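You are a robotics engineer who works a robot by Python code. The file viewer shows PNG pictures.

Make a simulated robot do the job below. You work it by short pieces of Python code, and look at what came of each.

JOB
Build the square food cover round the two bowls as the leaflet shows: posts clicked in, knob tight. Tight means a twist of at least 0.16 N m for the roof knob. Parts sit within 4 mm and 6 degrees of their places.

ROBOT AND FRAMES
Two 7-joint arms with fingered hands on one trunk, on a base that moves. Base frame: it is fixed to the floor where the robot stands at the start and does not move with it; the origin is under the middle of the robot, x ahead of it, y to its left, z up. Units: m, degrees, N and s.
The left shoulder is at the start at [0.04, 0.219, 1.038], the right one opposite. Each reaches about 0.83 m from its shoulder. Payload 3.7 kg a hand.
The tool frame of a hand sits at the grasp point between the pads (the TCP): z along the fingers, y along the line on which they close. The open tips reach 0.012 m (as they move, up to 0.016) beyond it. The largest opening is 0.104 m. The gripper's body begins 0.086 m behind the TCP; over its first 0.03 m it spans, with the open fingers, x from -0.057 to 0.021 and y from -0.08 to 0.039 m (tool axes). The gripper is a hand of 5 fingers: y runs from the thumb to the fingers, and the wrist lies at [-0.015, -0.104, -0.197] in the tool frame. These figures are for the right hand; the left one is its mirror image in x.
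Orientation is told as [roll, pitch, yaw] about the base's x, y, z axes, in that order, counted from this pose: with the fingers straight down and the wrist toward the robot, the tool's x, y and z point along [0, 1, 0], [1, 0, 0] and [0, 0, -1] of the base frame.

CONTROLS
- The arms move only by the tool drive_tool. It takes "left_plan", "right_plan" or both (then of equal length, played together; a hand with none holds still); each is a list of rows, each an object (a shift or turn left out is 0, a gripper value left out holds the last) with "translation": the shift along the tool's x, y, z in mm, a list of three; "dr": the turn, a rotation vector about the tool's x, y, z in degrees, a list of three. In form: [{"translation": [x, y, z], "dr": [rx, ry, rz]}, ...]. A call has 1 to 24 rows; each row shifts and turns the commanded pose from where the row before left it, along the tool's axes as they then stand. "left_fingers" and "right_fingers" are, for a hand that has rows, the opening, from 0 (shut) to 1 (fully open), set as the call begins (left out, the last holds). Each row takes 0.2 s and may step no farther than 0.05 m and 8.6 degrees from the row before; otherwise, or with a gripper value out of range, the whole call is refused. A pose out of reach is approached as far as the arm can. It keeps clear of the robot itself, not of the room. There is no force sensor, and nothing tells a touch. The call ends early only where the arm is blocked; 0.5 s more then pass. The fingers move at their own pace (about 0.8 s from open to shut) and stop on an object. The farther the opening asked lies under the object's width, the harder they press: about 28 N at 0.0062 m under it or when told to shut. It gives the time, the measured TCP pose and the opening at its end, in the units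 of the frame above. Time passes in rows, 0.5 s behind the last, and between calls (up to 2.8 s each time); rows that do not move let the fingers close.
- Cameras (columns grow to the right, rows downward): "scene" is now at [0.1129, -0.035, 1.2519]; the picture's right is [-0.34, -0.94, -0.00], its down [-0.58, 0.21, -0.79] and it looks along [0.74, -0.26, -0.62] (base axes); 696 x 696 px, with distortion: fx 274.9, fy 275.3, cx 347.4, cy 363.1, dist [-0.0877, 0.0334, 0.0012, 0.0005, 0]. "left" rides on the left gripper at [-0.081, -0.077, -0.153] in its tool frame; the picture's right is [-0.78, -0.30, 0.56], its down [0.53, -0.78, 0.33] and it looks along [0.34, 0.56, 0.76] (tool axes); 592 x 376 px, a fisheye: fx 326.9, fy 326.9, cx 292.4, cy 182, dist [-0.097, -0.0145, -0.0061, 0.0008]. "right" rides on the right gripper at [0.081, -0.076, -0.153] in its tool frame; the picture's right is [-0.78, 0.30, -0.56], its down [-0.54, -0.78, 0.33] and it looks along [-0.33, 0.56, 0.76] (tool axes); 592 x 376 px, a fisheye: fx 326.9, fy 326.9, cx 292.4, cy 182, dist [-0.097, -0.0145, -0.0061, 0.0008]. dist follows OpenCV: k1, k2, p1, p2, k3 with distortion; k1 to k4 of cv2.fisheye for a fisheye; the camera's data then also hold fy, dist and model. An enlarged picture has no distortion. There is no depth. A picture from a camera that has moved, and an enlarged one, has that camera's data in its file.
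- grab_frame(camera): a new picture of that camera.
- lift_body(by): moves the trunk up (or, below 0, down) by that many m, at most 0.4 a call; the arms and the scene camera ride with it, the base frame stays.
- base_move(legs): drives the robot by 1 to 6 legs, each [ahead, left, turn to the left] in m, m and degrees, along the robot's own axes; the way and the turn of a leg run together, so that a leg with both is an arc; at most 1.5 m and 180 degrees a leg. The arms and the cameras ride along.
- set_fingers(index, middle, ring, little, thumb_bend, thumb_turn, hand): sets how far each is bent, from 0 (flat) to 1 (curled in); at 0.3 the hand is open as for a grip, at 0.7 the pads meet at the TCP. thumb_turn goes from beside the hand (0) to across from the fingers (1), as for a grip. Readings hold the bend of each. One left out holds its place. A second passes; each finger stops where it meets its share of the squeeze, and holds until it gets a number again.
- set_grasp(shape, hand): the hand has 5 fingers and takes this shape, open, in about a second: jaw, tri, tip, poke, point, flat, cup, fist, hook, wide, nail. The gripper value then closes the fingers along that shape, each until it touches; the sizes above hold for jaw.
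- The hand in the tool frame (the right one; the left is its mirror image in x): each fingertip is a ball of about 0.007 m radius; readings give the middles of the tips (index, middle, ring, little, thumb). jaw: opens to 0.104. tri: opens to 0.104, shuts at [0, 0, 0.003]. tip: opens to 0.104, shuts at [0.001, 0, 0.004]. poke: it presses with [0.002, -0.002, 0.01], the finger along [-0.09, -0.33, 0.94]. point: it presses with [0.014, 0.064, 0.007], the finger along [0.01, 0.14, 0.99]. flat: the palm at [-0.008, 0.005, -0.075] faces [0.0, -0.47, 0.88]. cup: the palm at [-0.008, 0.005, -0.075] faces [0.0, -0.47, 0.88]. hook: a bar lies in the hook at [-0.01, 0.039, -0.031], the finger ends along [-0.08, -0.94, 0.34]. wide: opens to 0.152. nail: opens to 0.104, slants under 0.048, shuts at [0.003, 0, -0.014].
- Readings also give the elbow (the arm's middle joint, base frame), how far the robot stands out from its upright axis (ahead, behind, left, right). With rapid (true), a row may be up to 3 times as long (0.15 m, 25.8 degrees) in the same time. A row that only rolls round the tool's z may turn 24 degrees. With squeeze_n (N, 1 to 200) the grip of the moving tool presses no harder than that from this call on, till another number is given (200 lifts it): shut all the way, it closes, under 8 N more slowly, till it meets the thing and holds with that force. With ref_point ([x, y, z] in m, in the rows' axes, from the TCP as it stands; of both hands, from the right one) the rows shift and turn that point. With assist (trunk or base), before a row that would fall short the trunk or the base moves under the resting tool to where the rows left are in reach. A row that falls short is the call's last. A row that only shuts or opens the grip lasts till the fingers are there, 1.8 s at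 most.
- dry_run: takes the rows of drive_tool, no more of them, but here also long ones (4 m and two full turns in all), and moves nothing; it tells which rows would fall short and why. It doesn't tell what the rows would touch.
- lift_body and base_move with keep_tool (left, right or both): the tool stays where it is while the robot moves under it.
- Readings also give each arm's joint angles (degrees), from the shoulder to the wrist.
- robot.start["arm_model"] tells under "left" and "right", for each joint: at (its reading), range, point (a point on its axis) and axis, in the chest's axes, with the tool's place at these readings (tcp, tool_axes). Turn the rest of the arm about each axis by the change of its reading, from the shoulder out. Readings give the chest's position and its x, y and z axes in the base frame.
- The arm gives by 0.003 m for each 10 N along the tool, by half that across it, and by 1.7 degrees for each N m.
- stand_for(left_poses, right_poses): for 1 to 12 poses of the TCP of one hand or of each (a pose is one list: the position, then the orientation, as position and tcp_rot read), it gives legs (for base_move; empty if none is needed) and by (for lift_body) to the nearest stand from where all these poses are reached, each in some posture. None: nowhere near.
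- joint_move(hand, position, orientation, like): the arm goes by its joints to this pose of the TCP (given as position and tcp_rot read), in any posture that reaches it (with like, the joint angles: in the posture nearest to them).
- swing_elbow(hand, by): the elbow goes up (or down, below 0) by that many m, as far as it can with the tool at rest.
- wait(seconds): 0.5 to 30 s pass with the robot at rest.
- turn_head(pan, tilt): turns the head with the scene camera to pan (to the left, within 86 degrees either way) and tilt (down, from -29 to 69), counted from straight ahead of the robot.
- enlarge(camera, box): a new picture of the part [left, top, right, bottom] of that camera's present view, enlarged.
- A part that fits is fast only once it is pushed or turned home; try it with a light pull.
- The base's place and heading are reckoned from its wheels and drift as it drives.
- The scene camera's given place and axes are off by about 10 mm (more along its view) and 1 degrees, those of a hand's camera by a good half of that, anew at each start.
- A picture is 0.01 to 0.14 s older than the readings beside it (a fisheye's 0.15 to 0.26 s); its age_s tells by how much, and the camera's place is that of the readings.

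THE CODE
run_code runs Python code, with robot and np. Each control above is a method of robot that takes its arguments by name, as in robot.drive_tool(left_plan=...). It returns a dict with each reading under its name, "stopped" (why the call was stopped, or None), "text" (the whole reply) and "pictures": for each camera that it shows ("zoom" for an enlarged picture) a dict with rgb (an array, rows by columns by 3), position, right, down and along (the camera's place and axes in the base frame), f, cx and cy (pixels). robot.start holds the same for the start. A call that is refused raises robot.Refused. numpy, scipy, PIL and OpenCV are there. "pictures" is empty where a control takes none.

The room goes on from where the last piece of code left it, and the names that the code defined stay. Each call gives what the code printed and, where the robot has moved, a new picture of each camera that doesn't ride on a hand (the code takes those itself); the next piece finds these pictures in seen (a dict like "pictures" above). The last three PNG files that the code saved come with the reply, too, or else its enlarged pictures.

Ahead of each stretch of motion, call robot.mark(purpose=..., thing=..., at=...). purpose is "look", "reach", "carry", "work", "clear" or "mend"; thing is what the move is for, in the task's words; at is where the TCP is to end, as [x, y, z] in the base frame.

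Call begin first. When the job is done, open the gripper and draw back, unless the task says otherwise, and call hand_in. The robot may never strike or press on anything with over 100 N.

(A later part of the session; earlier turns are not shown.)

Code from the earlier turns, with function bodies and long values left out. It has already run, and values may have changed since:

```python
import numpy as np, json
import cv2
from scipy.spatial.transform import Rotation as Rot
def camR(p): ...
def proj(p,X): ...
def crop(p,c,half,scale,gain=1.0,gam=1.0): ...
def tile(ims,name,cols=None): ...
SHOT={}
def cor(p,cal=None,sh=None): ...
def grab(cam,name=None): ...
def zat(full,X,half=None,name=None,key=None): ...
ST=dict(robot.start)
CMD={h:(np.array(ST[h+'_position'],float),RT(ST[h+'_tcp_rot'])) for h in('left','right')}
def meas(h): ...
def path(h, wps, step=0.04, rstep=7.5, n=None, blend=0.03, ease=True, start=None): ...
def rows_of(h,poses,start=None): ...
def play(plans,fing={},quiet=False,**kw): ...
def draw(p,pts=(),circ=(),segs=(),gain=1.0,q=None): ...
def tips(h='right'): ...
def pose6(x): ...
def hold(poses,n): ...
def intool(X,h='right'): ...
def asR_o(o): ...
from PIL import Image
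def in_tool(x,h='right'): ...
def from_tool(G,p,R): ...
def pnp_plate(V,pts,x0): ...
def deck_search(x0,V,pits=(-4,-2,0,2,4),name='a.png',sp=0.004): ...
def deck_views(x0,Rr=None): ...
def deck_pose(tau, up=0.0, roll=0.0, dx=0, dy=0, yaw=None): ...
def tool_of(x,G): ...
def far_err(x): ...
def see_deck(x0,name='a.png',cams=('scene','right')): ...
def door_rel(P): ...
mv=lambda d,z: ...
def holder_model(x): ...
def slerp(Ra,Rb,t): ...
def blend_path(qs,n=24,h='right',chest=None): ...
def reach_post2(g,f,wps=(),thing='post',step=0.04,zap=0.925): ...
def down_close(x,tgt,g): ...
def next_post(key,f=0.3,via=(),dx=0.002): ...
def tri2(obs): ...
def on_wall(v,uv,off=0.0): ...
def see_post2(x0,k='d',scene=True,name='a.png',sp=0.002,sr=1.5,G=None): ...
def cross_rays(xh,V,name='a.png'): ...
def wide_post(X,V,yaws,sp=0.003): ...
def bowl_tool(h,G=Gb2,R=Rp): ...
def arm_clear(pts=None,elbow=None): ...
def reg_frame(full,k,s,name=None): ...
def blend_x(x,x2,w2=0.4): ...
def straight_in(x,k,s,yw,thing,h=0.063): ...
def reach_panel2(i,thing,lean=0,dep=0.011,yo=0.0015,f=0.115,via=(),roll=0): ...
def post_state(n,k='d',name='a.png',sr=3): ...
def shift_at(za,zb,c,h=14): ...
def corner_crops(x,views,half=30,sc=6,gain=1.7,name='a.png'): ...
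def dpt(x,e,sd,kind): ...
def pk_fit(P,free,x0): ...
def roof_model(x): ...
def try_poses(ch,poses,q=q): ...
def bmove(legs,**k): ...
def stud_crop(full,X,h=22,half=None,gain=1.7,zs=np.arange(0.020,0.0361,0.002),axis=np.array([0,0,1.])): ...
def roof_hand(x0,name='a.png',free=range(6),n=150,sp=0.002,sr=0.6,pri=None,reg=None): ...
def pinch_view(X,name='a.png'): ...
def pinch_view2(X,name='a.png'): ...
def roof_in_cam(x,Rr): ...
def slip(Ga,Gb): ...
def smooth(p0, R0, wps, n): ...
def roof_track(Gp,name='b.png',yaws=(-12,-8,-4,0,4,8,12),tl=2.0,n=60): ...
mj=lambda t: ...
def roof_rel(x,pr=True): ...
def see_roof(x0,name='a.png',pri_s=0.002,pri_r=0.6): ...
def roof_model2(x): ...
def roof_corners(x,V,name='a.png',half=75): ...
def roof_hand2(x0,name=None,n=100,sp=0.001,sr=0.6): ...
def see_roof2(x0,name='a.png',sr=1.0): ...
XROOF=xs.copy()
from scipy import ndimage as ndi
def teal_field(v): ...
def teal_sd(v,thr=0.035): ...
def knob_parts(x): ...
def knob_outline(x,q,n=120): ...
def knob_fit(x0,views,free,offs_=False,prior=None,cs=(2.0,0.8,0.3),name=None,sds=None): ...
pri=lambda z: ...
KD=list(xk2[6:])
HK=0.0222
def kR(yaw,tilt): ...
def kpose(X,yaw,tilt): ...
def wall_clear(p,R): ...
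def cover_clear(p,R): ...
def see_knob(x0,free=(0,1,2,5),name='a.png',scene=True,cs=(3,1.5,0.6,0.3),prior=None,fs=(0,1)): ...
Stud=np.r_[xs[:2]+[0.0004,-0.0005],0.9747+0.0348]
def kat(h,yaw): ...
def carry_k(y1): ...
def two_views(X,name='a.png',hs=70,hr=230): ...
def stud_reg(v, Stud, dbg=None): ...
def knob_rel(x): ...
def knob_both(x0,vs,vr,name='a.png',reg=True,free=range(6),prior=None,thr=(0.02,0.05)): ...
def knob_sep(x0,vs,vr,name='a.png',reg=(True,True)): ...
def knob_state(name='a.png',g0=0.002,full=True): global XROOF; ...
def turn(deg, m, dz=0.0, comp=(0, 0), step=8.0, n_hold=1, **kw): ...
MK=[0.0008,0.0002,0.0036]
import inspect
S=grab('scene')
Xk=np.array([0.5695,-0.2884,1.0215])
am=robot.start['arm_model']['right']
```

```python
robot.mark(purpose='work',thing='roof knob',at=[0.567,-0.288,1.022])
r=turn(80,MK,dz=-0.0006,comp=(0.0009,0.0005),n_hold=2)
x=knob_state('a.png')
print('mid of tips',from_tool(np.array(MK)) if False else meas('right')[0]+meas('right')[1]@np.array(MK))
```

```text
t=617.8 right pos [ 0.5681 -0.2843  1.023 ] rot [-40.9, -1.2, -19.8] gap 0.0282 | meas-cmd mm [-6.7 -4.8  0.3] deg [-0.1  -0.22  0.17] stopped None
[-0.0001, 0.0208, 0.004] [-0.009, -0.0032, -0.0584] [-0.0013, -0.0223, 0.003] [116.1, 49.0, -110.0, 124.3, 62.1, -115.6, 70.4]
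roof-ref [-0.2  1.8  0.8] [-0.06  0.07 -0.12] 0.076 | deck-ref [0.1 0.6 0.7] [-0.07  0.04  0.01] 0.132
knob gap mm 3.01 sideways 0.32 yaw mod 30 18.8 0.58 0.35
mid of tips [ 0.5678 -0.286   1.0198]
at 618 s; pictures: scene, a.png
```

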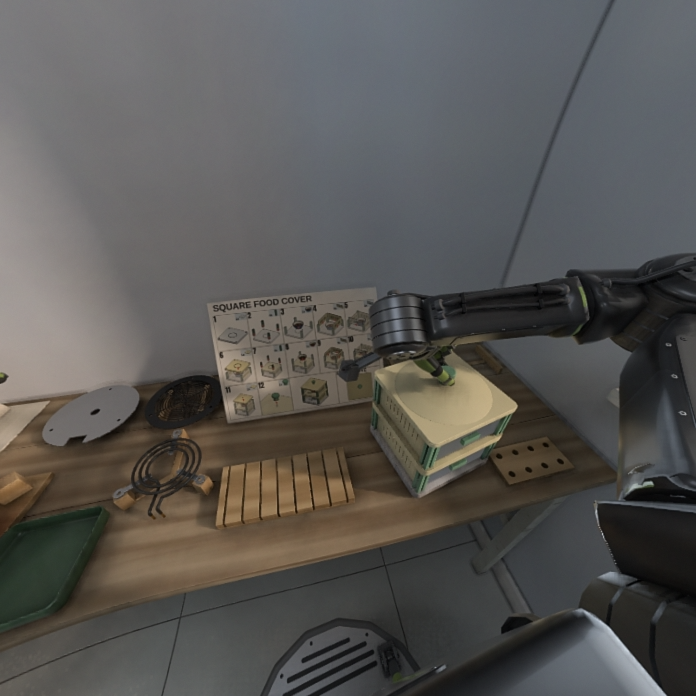

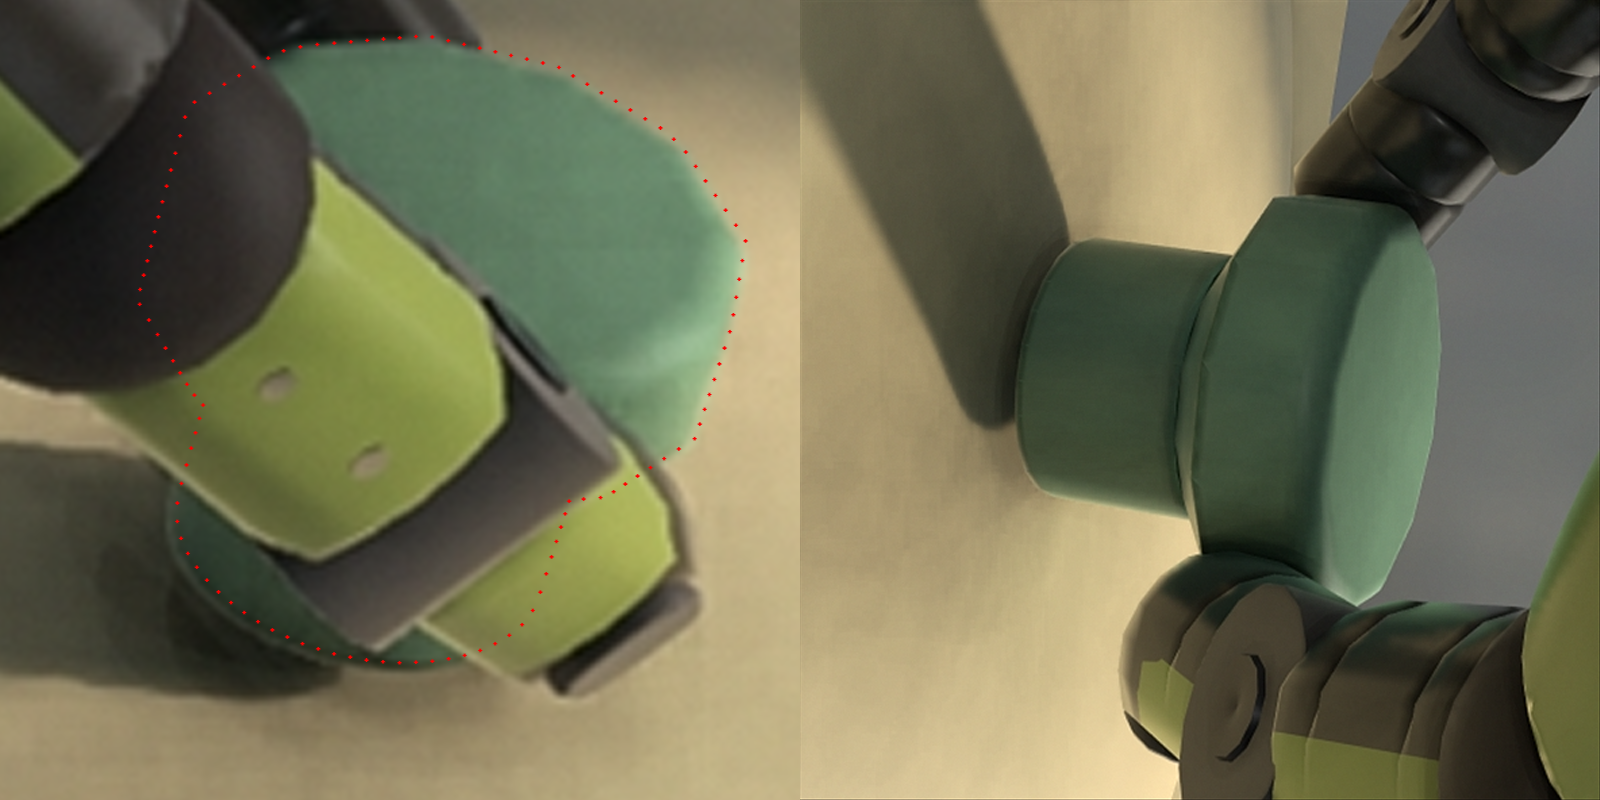

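```python
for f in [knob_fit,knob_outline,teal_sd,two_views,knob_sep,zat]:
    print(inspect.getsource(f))
print(KD)
```

```text
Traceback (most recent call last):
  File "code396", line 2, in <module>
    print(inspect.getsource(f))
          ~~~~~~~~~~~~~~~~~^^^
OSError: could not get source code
at 618 s; pictures: none, as the robot has not moved
```

```python
foot=XROOF[:3]+pose6(XROOF)[0]@[0,0,0.0223]; print('foot',foot)
S=grab('scene'); Rr=grab('right'); SHOT.pop(S['shot'],None); SHOT.pop(Rr['shot'],None)
vs=zat(S,foot+[0,0,0.02]); vr=zat(Rr,foot+[0,0,0.015],55)
ims=[]
for v,thr in ((vs,0.0),(vr,0.02)):
    q=cor(v); sd=[teal_sd(v,thr)]; dv=foot-q['position']; dv/=np.linalg.norm(dv); lat=np.cross(dv,[0,0,1.]); lat/=np.linalg.norm(lat); fw=np.cross([0,0,1.],lat)
    res=[]
    for a in (0,7.5,15,22.5):
        for s in (-0.002,0,0.002):
            x,inf=knob_fit(np.r_[foot+[0,0,0.002]+s*lat,0,0,a,KD],[v],range(6),sds=sd,cs=(1.2,0.6,0.3),prior=lambda z:[(z[:3]-foot)@fw/0.00005,z[3]/6,z[4]/6])
            res.append((inf['inl'],inf['med'],x))
    res.sort(key=lambda t:-t[0])
    for inl,med,x in res[:3]: print(v['cam'],inl,med,'gap',round((x[2]-foot[2])*1e3,2),'side',round((x[:3]-foot)@lat*1e3,2),'axis',(pose6(x)[0][:,2]*57.3).round(1)[:2],'yaw',round(x[5]%30,1))
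    x=res[0][2]; c=proj(q,foot+[0,0,0.014]); h=np.linalg.norm(proj(q,Stud+camR(q)[:,0]*1e-3)-proj(q,Stud))*24; im=np.ascontiguousarray(crop(v,c,h,450/h,1.35))
    for u in (np.vstack([knob_outline(x,q),proj(q,foot)[None]])-c+h)*450/h: cv2.circle(im,(int(u[0]*16),int(u[1]*16)),20,(255,0,0),-1,cv2.LINE_AA,4)
    ims.append(im)
tile(ims,'a.png')
```

```text
foot [ 0.5691 -0.2867  0.9978]
scene 0.45 0.575 gap 3.39 side -1.33 axis [-2.6 -3.4] yaw 17.1
scene 0.43 0.56 gap 3.36 side -1.26 axis [-2.5 -3.2] yaw 17.2
scene 0.43 0.584 gap 3.31 side -1.16 axis [-2.3 -3.1] yaw 17.5
right 0.72 0.161 gap 2.43 side 0.33 axis [ 0.  -0.8] yaw 1.9
right 0.72 0.161 gap 2.43 side 0.35 axis [ 0.1 -0.8] yaw 2.2
right 0.72 0.16 gap 2.44 side 0.32 axis [ 0.  -0.8] yaw 2.2
at 618 s; pictures: a.png
```

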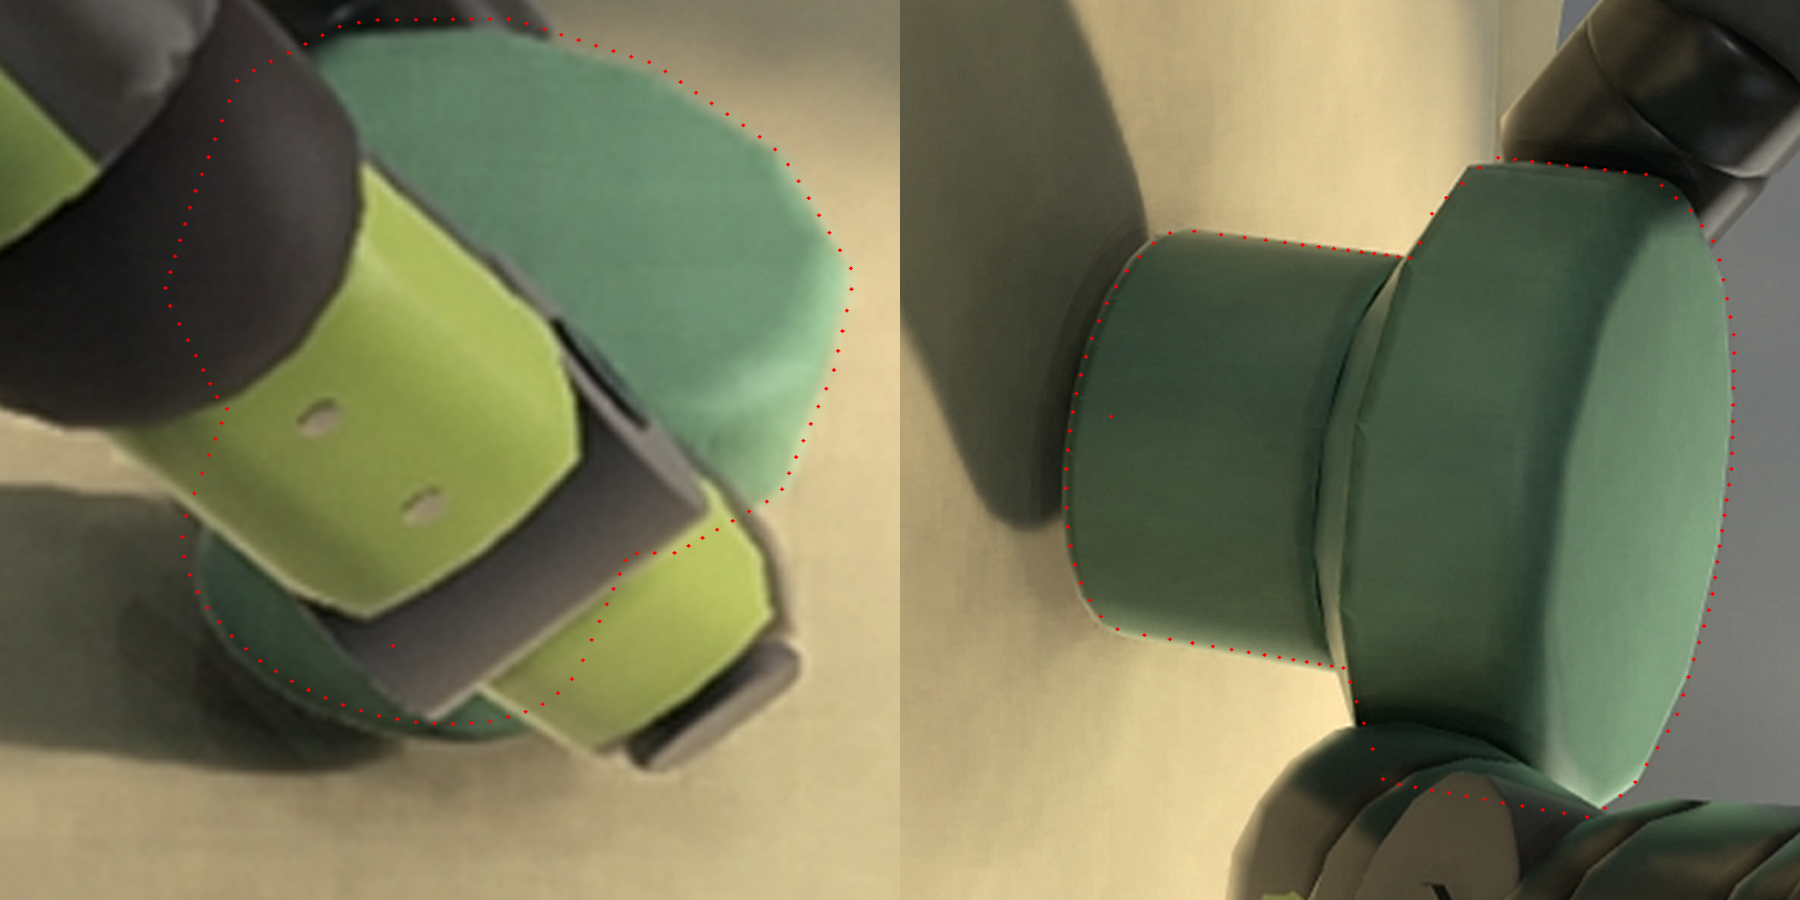

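```python
p,R=meas('right'); t=np.array(ST['right_fingertips']); mid=p+R@((t[0]+t[4])/2); print('mid of tips',mid)
OFF=np.array([-0.0066,-0.0047,-0.0015])
XK=np.r_[mid[:2]-[0.0008,0.0012],1.0215]; print(XK)
def ksweep(X,y0,t0,y1,t1,n):
    return [ (lambda pr:(pr[0]-OFF,pr[1]))(kpose(X,y0+(y1-y0)*s,t0+(t1-t0)*s)) for s in np.linspace(0,1,n+1)[1:]]
for y1,y2 in ((130,-80),(150,-100),(170,-120)):
    ps=ksweep(XK,-20,40,y1,0,10)+ksweep(XK,y1,0,y2,0,14)
    r=robot.dry_run(right_plan=rows_of('right',ps)); print(y1,y2,r['text'][:700],'\n')
```

```text
mid of tips [ 0.5665 -0.2867  1.0208]
[ 0.5657 -0.2879  1.0215]
130 -80 every row is in reach
right fingertips at the last pose, as now bent (base frame): [[0.569, -0.31, 1.022], [0.557, -0.287, 1.085], [0.54, -0.289, 1.092], [0.528, -0.29, 1.097], [0.561, -0.267, 1.023]] 

150 -100 every row is in reach
right fingertips at the last pose, as now bent (base frame): [[0.562, -0.31, 1.021], [0.558, -0.285, 1.084], [0.541, -0.281, 1.091], [0.53, -0.278, 1.096], [0.568, -0.267, 1.022]] 

170 -120 every row is in reach
right fingertips at the last pose, as now bent (base frame): [[0.555, -0.307, 1.021], [0.56, -0.282, 1.084], [0.546, -0.273, 1.091], [0.536, -0.266, 1.096], [0.576, -0.269, 1.022]]
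at 618 s; pictures: scene
```

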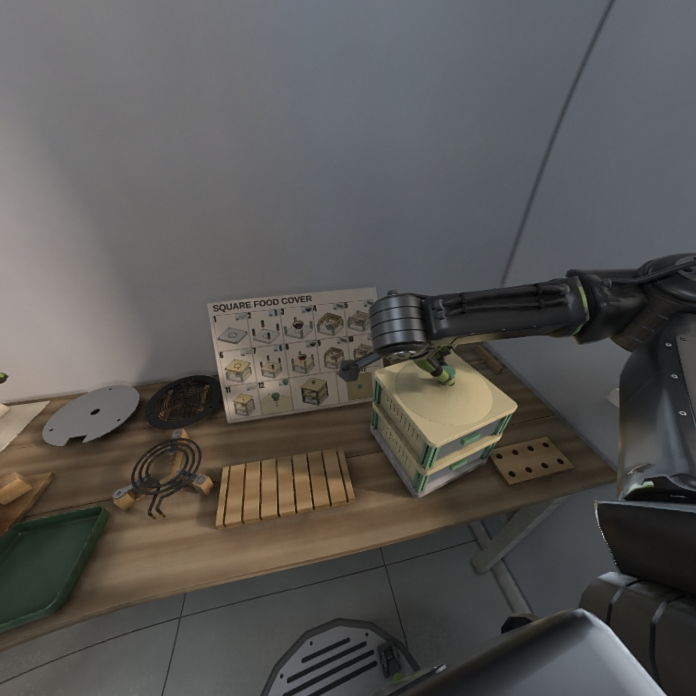

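```python
XK=np.array([0.5676,-0.2878,1.0215])
def kcmd(X,yaw,tilt):
    R=kR(yaw,tilt); return np.array(X)-R@np.array([0.0005,0.0005,0.0035])-OFF,R
def eased(n):
    w=np.ones(n); w[0]=w[-1]=0.5; return np.cumsum(w)/w.sum()
p0,R0=CMD['right']; d0=p0-kcmd(XK,-20,40)[0]; print(d0, np.degrees(Rot.from_matrix(R0@kR(-20,40).T).as_rotvec()))
dR0=Rot.from_matrix(R0@kR(-20,40).T).as_rotvec()
ps=[]
for s in eased(23):
    p,R=kcmd(XK,-20+170*s,40*(1-min(1,s*1.25))); ps.append((p+d0*(1-min(1,3*s)),Rot.from_rotvec(dR0*(1-s)).as_matrix()@R))
rows=rows_of('right',ps); print(max(np.linalg.norm(r_['dr']) for r_ in rows))
r=robot.dry_run(right_plan=rows); print(r['text'][:200])
if 'every row is in reach' in r['text']:
    robot.mark(purpose='reach',thing='roof knob',at=[float(v) for v in ps[-1][0]+OFF])
    play({'right':[CMD['right']]},{'right':0.55})
    play({'right':hold(ps,1)})
    print(ST['right_fingertips'],ST['right_joint angles'],ST['right_elbow'])
    x=knob_state('a.png')
```

```text
[ 0.0004  0.0016 -0.0033] [-1.1536 -0.6015  0.0215]
8.07004167513444
every row is in reach
right fingertips at the last pose, as now bent (base frame): [[0.55, -0.278, 1.022], [0.575, -0.283, 1.085], [0.584, -0.269, 1.092], [0.591, -0.259, 1.097], [0.588, -0.298, 1.023
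t=619.4 right pos [ 0.5694 -0.2847  1.0219] rot [-40.8, -0.9, -19.7] gap 0.0575 | meas-cmd mm [-5.4 -5.2 -0.8] deg [0.09 0.03 0.27] stopped None
t=624.4 right pos [ 0.5677 -0.2881  1.0257] rot [-0.2, -0.3, 150.2] gap 0.0575 | meas-cmd mm [-7.2 -5.2 -0.8] deg [0.32 0.16 0.2 ] stopped None
[[-0.0009, 0.0358, 0.0036], [-0.0082, -0.0043, -0.0474], [-0.0246, -0.0072, -0.0553], [-0.0358, -0.0094, -0.0614], [0.0005, -0.0369, 0.0036]] [112.7, 52.3, -109.0, 76.3, 134.8, -114.1, -120.9] [0.3855, -0.4223, 1.2069]
roof-ref [-0.5  1.7  0.8] [-0.02  0.1  -0.12] 0.059 | deck-ref [0.  0.7 0.6] [0.12 0.05 0.01] 0.121
knob gap mm 2.05 sideways -0.27 yaw mod 30 17.2 0.459 0.4
at 624 s; pictures: scene, a.png
```

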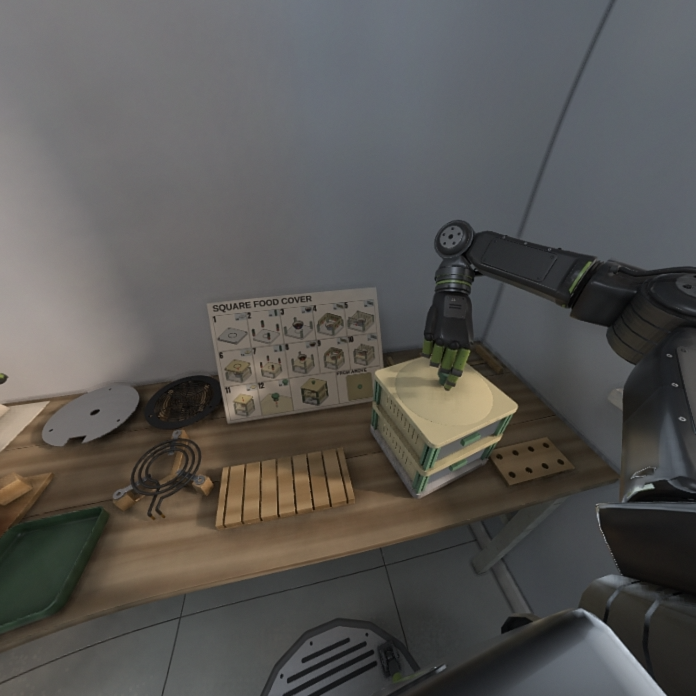

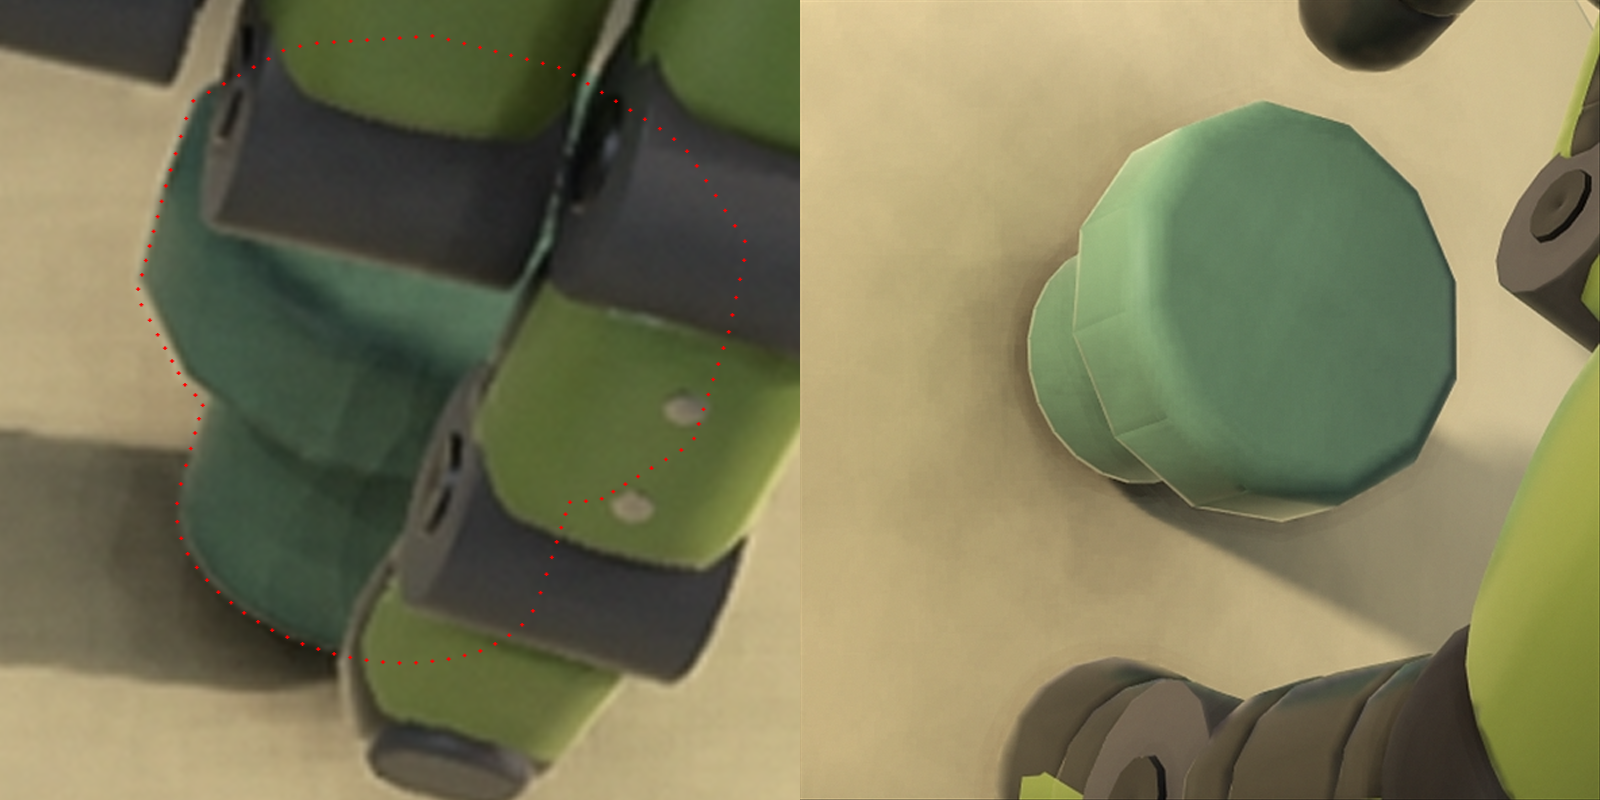

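```python
def knob_in_hand(gap,name='a.png',yaws=(0,7.5,15,22.5),thr=0.02):
    foot=XROOF[:3]+pose6(XROOF)[0]@[0,0,0.0223]
    Rr=grab('right'); SHOT.pop(Rr['shot'],None); vr=zat(Rr,foot+[0,0,0.017],55); q=cor(vr); sd=[teal_sd(vr,thr)]; res=[]
    for a in yaws:
        x,inf=knob_fit(np.r_[foot+[0,0,gap],0,0,a,KD],[vr],[0,1,2,5],sds=sd,cs=(2.0,1.0,0.5,0.3),prior=lambda z:[(z[2]-foot[2]-gap)/0.0005])
        res.append((inf['inl']-inf['med'],inf,x))
    res.sort(key=lambda t:-t[0]); _,inf,x=res[0]
    print('hand cam: knob-foot mm',((x[:3]-foot)*1e3).round(1),'yaw mod 30',round(x[5]%30,1),'rel. to hand',round((x[5]-ST['right_tcp_rot'][2])%30,1),inf['med'],inf['inl'],'| rim middle',(x[:3]+[0,0,HK]).round(4),'in tool',(intool(x[:3]+[0,0,HK])*1e3).round(1))
    if name:
        c=proj(q,x[:3]+[0,0,0.017]); h=290; im=np.ascontiguousarray(crop(vr,c,h,450/h,1.3))
        for u in (knob_outline(x,q)-c+h)*450/h: cv2.circle(im,(int(u[0]*16),int(u[1]*16)),20,(255,0,0),-1,cv2.LINE_AA,4)
        tile([im],name)
    return x
xk=knob_in_hand(0.002)
P=knob_parts(np.r_[0,0,0,0,0,0,KD]); print([p.shape for p in P]); print(P[0][:4],P[-1][:4])
```

```text
hand cam: knob-foot mm [-3.8  1.3  2.2] yaw mod 30 16.8 rel. to hand 16.6 0.131 0.86 | rim middle [ 0.5651 -0.2856  1.0222] in tool [-0.8  3.5  3.5]
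[(36, 3), (108, 3)]
[[ 0.016   0.0043  0.0179]
 [ 0.0117  0.0117  0.0179]
 [ 0.0043  0.016   0.0179]
 [-0.0043  0.016   0.0179]] [[0.0101 0.     0.    ]
 [0.01   0.0018 0.    ]
 [0.0095 0.0035 0.    ]
 [0.0088 0.0051 0.    ]]
at 624 s; pictures: a.png
```

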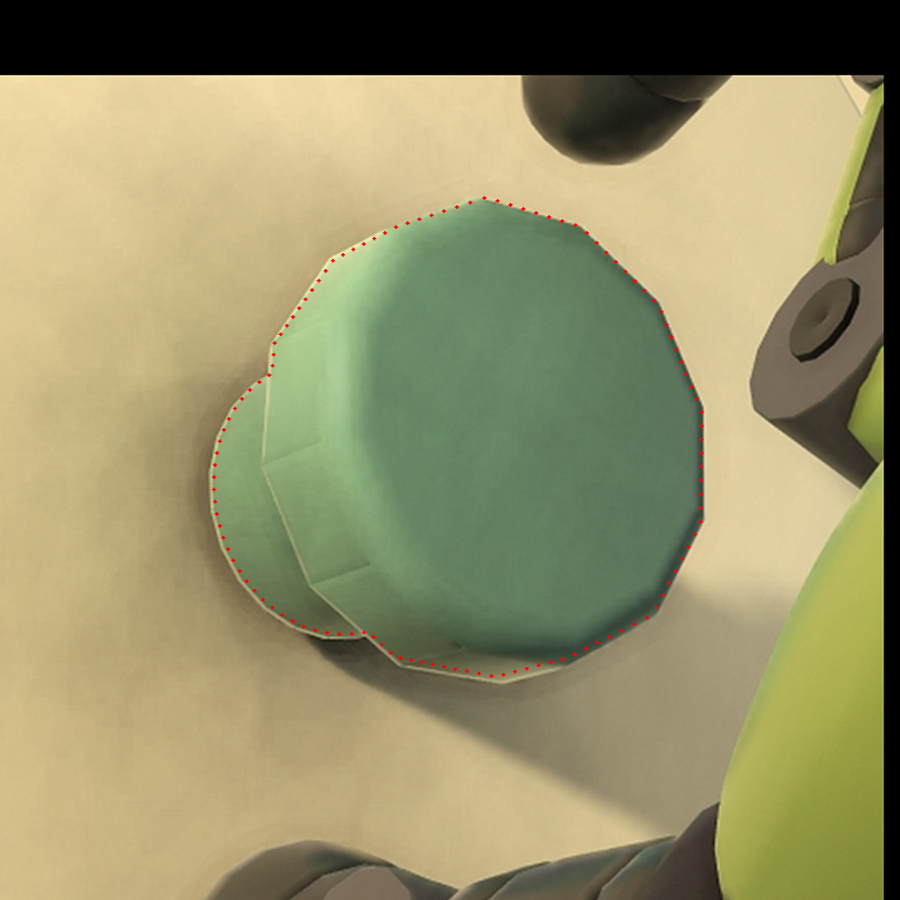

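```python
p,R=meas('right'); XK=np.r_[0.7*(xk[:2])+0.3*np.array([0.5676,-0.2878]),1.0215]; OFF=np.array([-0.0070,-0.0050,-0.0008])
tgt=kcmd(XK,137,0); print(tgt[0]-CMD['right'][0])
robot.mark(purpose='reach',thing='roof knob',at=[float(v) for v in tgt[0]+OFF])
play({'right':hold(path('right',[tgt],n=3),1)},{'right':0.42})
play({'right':[CMD['right']]},{'right':0.0},squeeze_n=8)
print(ST['right_fingertips'],ST['right_joint angles'])
x=knob_state('b.png'); xk=knob_in_hand(0.002)
```

```text
[-0.0014  0.0017 -0.0007]
t=625.6 right pos [ 0.5684 -0.2865  1.0251] rot [0.1, 0.1, 137.4] gap 0.0439 | meas-cmd mm [-5.1 -5.3 -0.7] deg [-0.14 -0.01  0.4 ] stopped None
t=627.1 right pos [ 0.5684 -0.2865  1.0252] rot [0.1, 0.1, 137.5] gap 0.0287 | meas-cmd mm [-5.1 -5.3 -0.6] deg [-0.14 -0.01  0.5 ] stopped None
[[-0.0008, 0.0216, 0.004], [-0.0074, -0.0043, -0.0518], [-0.0249, -0.0074, -0.0594], [-0.0351, -0.0079, -0.0657], [0.0002, -0.0206, 0.0031]] [113.0, 55.7, -108.4, 78.2, 136.7, -108.5, -110.0]
roof-ref [-0.5  1.6  0.8] [-0.04  0.09 -0.08] 0.058 | deck-ref [-0.   0.6  0.5] [ 0.08  0.09 -0.02] 0.11
knob gap mm 2.2 sideways 0.11 yaw mod 30 24.7 0.373 0.49
hand cam: knob-foot mm [-3.6  1.9  2.2] yaw mod 30 15.9 rel. to hand 28.4 0.1 0.9 | rim middle [ 0.5652 -0.2851  1.0222] in tool [1.1 3.4 3. ]
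at 627 s; pictures: scene, b.png, a.png
```

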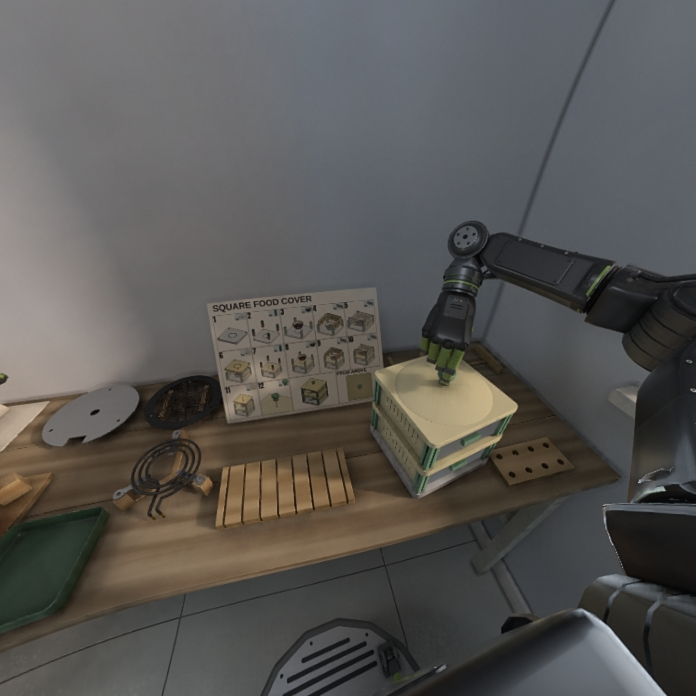

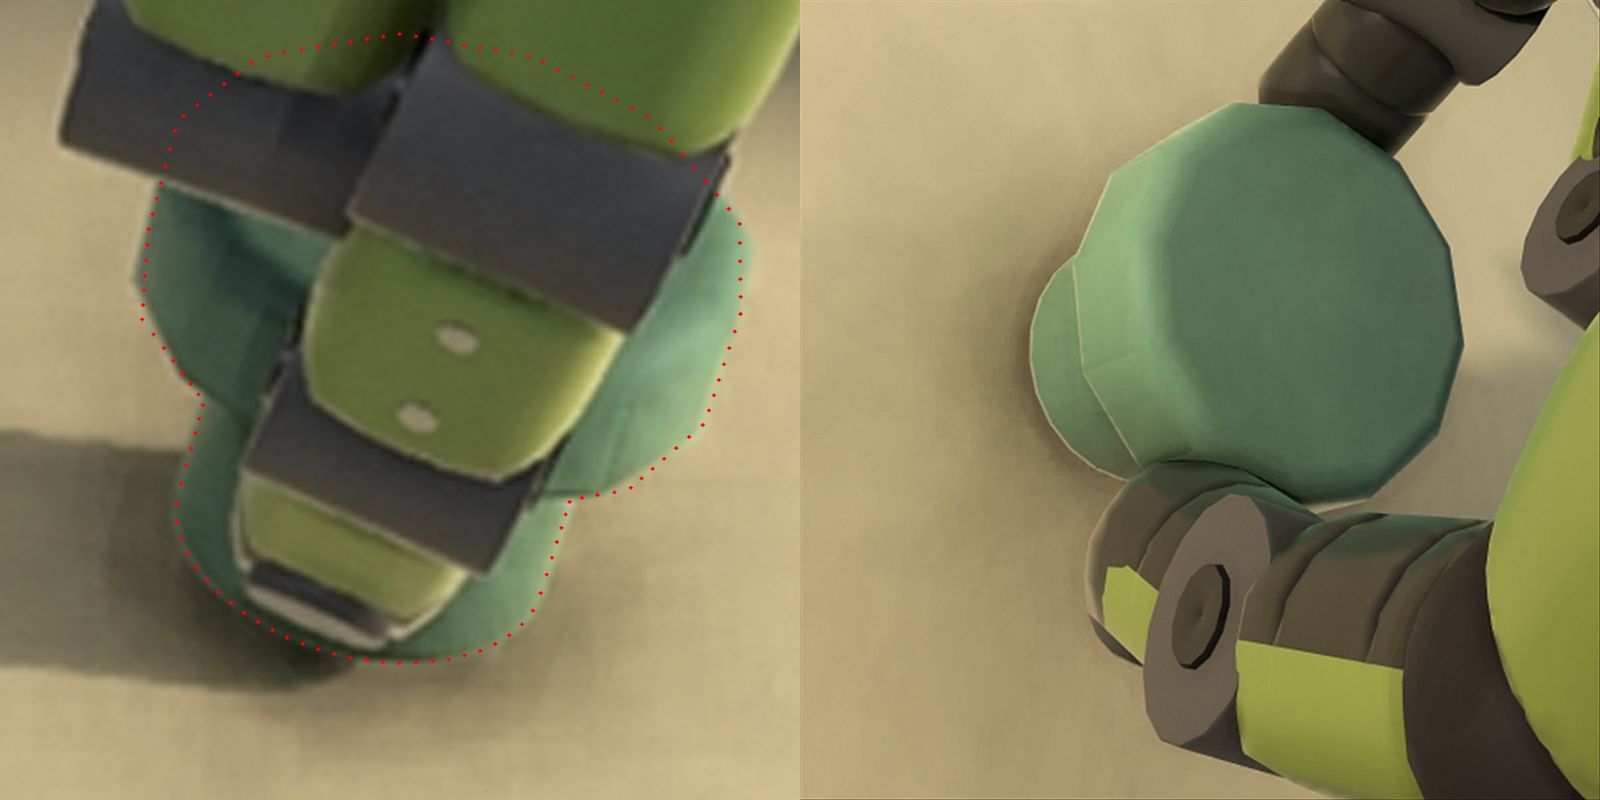

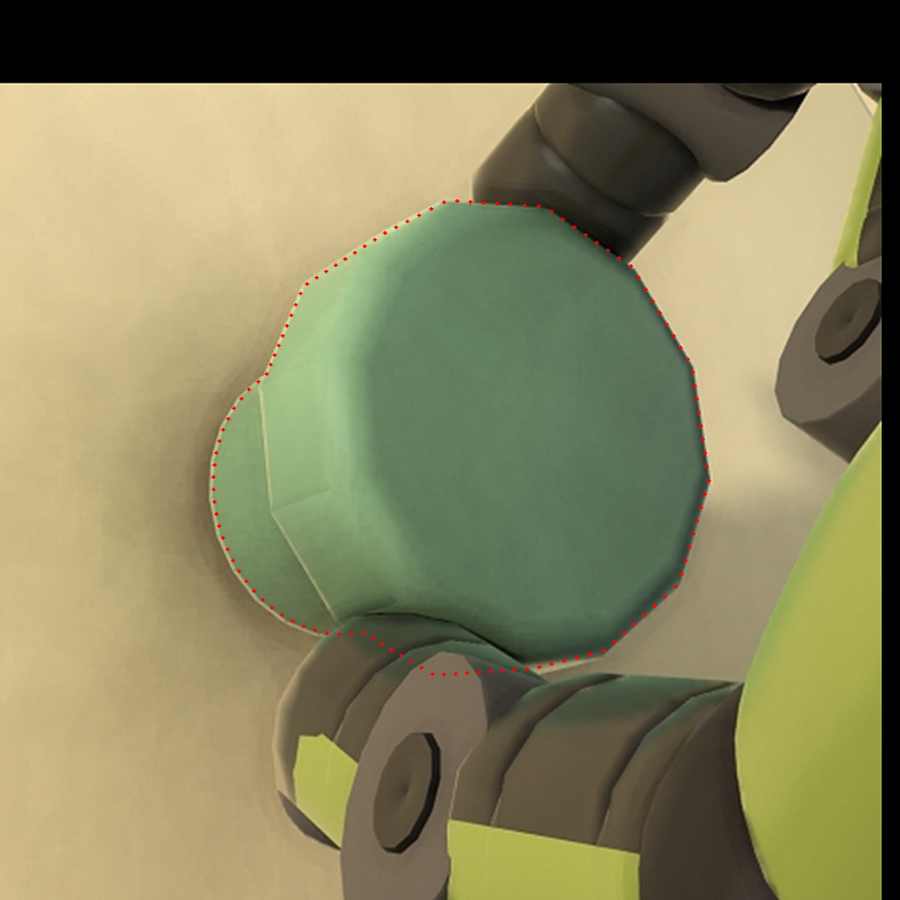

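```python
foot=XROOF[:3]+pose6(XROOF)[0]@[0,0,0.0223]
S=grab('scene'); Rr=grab('right'); SHOT.pop(S['shot'],None); SHOT.pop(Rr['shot'],None)
vs=zat(S,foot+[0,0,0.02]); vr=zat(Rr,foot+[0,0,0.017],60); tp=tips()
x,inf=knob_fit(xk,[vr],[0,1,2,5],sds=[teal_sd(vr,0.0)],cs=(1.0,0.5,0.3)); print(intool(x[:3]+[0,0,HK])*1e3,inf['med'],inf['inl'])
print(tp[0],tp[4],foot)
a=crop({'rgb':draw(vs,[],[(tp[i],.007) for i in(0,4)],gain=1.5)},proj(cor(vs),foot+[0,0,0.02]),100,4.5)
b=cv2.resize(draw(vr,[],[(tp[i],.007) for i in(0,4)],gain=1.4),(900,900)); tile([a,b],'a.png')
```

```text
[1.7974 2.6585 1.8435] 0.075 0.88
[ 0.553  -0.2713  1.0212] [ 0.5835 -0.3006  1.0221] [ 0.5688 -0.287   0.9978]
at 627 s; pictures: a.png
```

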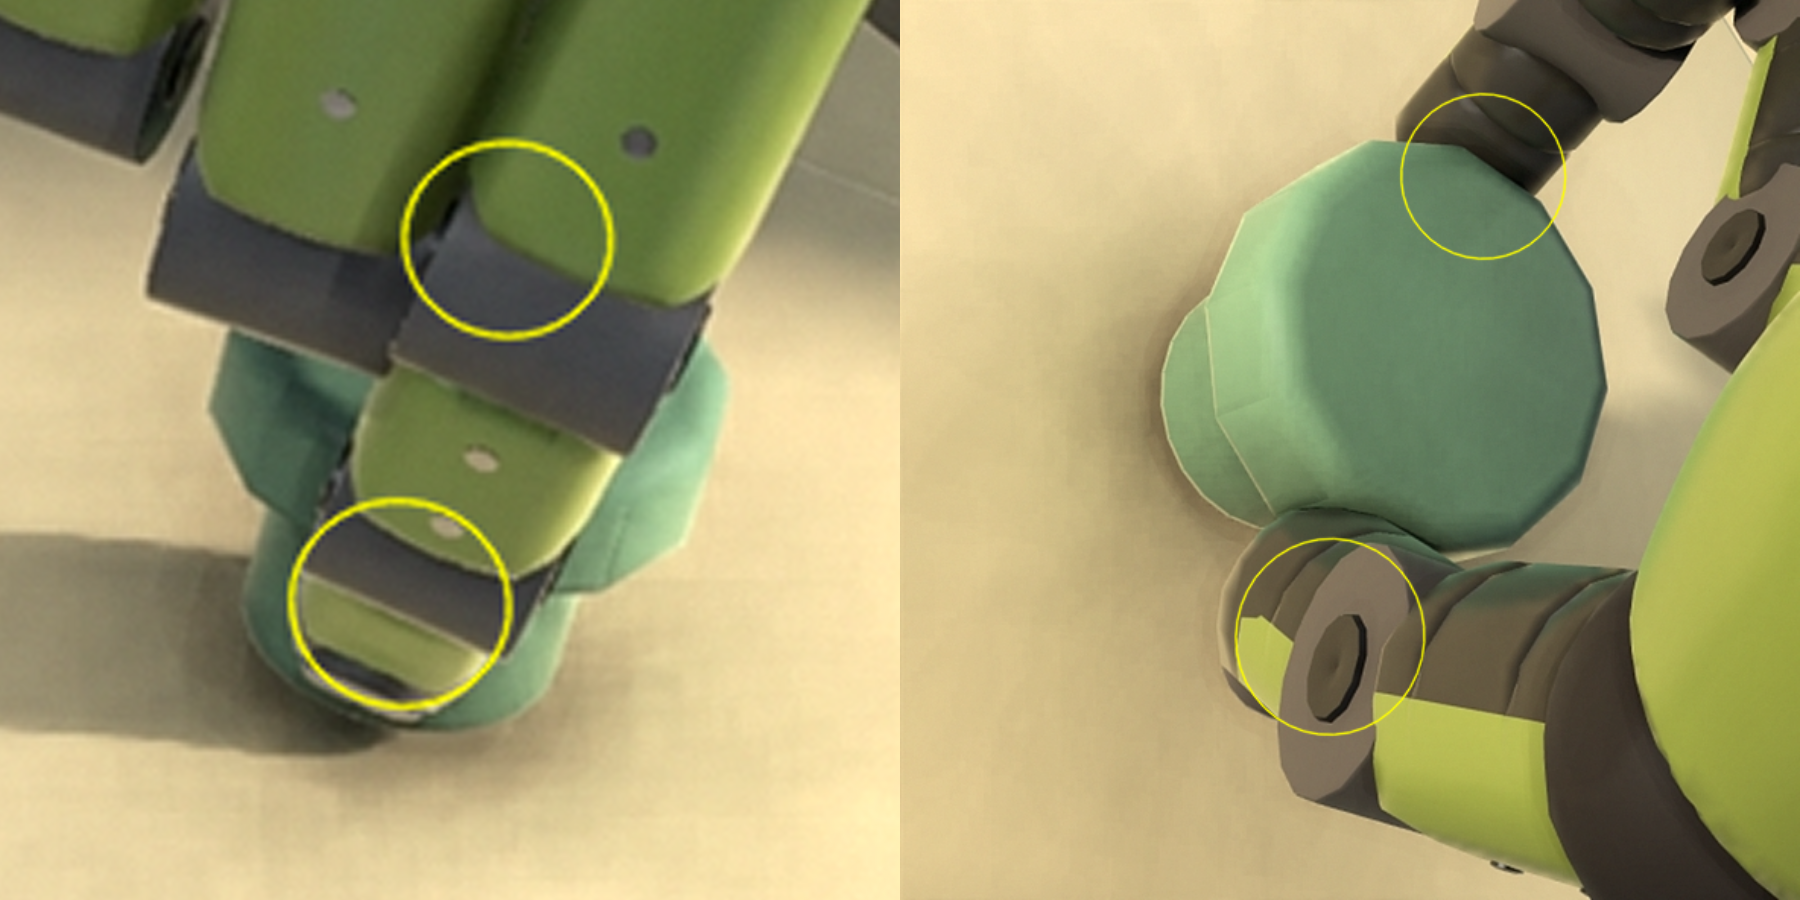

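```python
MK=[0.0006,0.0012,0.003]
robot.mark(purpose='work',thing='roof knob',at=[0.567,-0.287,1.024])
r=turn(120,MK,dz=-0.0013,comp=(0.0005,-0.0006),n_hold=1)
x=knob_state('b.png'); xk=knob_in_hand(0.0013,None)
```

```text
t=630.9 right pos [ 0.5663 -0.2876  1.0248] rot [0.2, -0.3, 17.0] gap 0.0291 | meas-cmd mm [-5.5 -5.2  0.3] deg [ 0.28 -0.23  0.  ] stopped None
[-0.0008, 0.0216, 0.004] [-0.0078, -0.0018, -0.0595] [0.0002, -0.0206, 0.0031] [126.1, 85.2, -109.4, 122.5, 88.1, -67.4, 22.1]
roof-ref [-0.7  1.5  0.9] [-0.03  0.1  -0.3 ] 0.057 | deck-ref [-0.3  0.7  0.9] [ 0.09  0.17 -0.08] 0.106
knob gap mm 2.7 sideways -0.03 yaw mod 30 13.1 0.408 0.47
hand cam: knob-foot mm [0.1 1.2 1.6] yaw mod 30 15.0 rel. to hand 28.0 0.13 0.84 | rim middle [ 0.5687 -0.2859  1.0217] in tool [0.9 2.7 3.1]
at 631 s; pictures: scene, b.png
```

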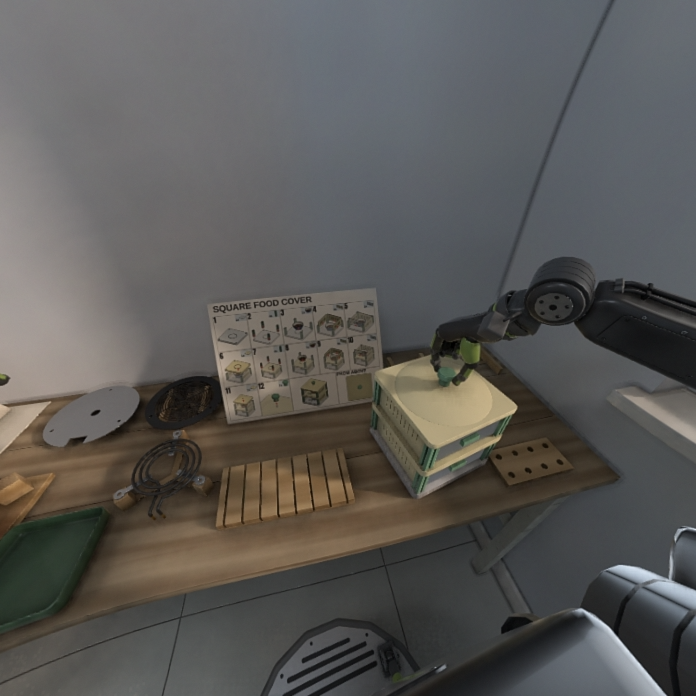

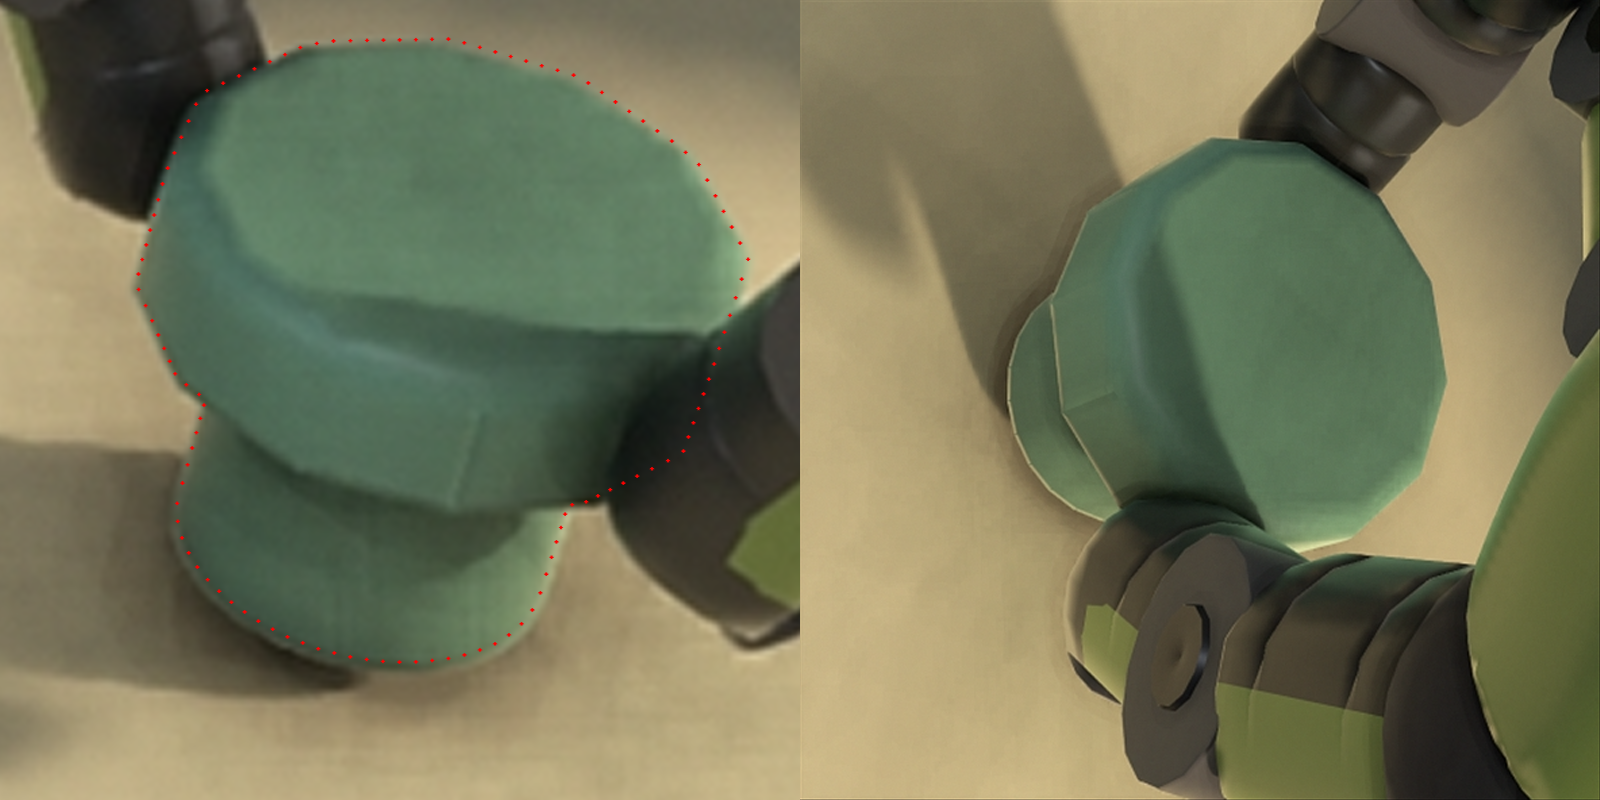

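```python
def knob_edges(v,foot,g0=0.002,yaws=(0,7.5,15,22.5),fix_yaw=None):
    from scipy.optimize import least_squares
    q=cor(v); im=ndi.gaussian_filter(v['rgb'].astype(np.float32),(0.7,0.7,0)); dv=foot-q['position']; dv/=np.linalg.norm(dv); lat=np.cross(dv,[0,0,1.]); lat/=np.linalg.norm(lat)
    mk=lambda z:np.r_[foot+lat*z[0]*1e-3+[0,0,z[1]*1e-3],0,0,z[2],KD]
    best=None
    for a in yaws:
        z=np.array([0,g0*1e3,a if fix_yaw is None else fix_yaw],float)
        for win in (5,3,2):
            o=knob_outline(mk(z),q,240); t=np.roll(o,-1,0)-np.roll(o,1,0); n=np.c_[t[:,1],-t[:,0]]; n/=np.linalg.norm(n,axis=1)[:,None]; n*=np.sign(((o-o.mean(0))*n).sum(1))[:,None]
            s=np.arange(-win-3,win+3.01,0.25); P=o[:,None]+n[:,None]*s[None,:,None]
            C=np.stack([ndi.map_coordinates(im[...,c],[P[...,1],P[...,0]],order=1) for c in range(3)],-1)
            inn=C[:,:4].mean(1); out=C[:,-4:].mean(1)
            ok=(inn[:,1]>inn[:,0]*1.08)&(inn[:,2]>inn[:,0]*0.75)&(out[:,0]>out[:,1]*1.0)&(out[:,0]>inn[:,0]+25)&(out[:,2]<out[:,0]*0.85)
            g=np.gradient(C[...,0],axis=1); g[:,:10]=0; g[:,-10:]=0; k=g.argmax(1); E=o+n*s[k][:,None]
            def res(zz):
                oo=knob_outline(mk(zz[:3]),q,240); return np.r_[(((E-oo)*n).sum(1)-zz[3])[ok],zz[3]*0.5]
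            rs=least_squares(res,np.r_[z,0],loss='soft_l1',f_scale=0.3,diff_step=None,x_scale=[1,1,10,1]); z=rs.x[:3]
        sc=np.mean(np.abs(rs.fun))
        if best is None or sc<best[0]: best=(sc,rs.x.copy(),ok.sum(),E[ok])
        if fix_yaw is not None: break
    sc,z,nn,E=best; print('edges: side',z[0].round(2),'gap',z[1].round(2),'yaw',(z[2]%30).round(1),'grow px',z[3].round(2),'n',nn,'res',round(sc,2)); return mk(z),E
foot_b=foot.copy(); vs_b=vs
foot=XROOF[:3]+pose6(XROOF)[0]@[0,0,0.0223]; print(foot_b,foot)
S=grab('scene'); SHOT.pop(S['shot'],None); vs=zat(S,foot+[0,0,0.02]); ims=[]
for v,f in ((vs_b,foot_b),(vs,foot)):
    x,E=knob_edges(v,f); q=cor(v); c=proj(q,f+[0,0,0.014]); h=75; im=np.ascontiguousarray(crop(v,c,h,450/h,1.3))
    for u in (knob_outline(x,q)-c+h)*450/h: cv2.circle(im,(int(u[0]*16),int(u[1]*16)),20,(255,0,0),-1,cv2.LINE_AA,4)
    for u in (E-c+h)*450/h: cv2.circle(im,(int(u[0]*16),int(u[1]*16)),14,(0,0,255),-1,cv2.LINE_AA,4)
    ims.append(im)
tile(ims,'a.png')
```

```text
[ 0.5688 -0.287   0.9978] [ 0.5686 -0.2871  0.9979]
edges: side -0.04 gap 2.76 yaw 16.0 grow px 0.33 n 110 res 0.48
edges: side -0.11 gap 2.28 yaw 14.4 grow px 0.12 n 132 res 0.33
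at 631 s; pictures: a.png
```

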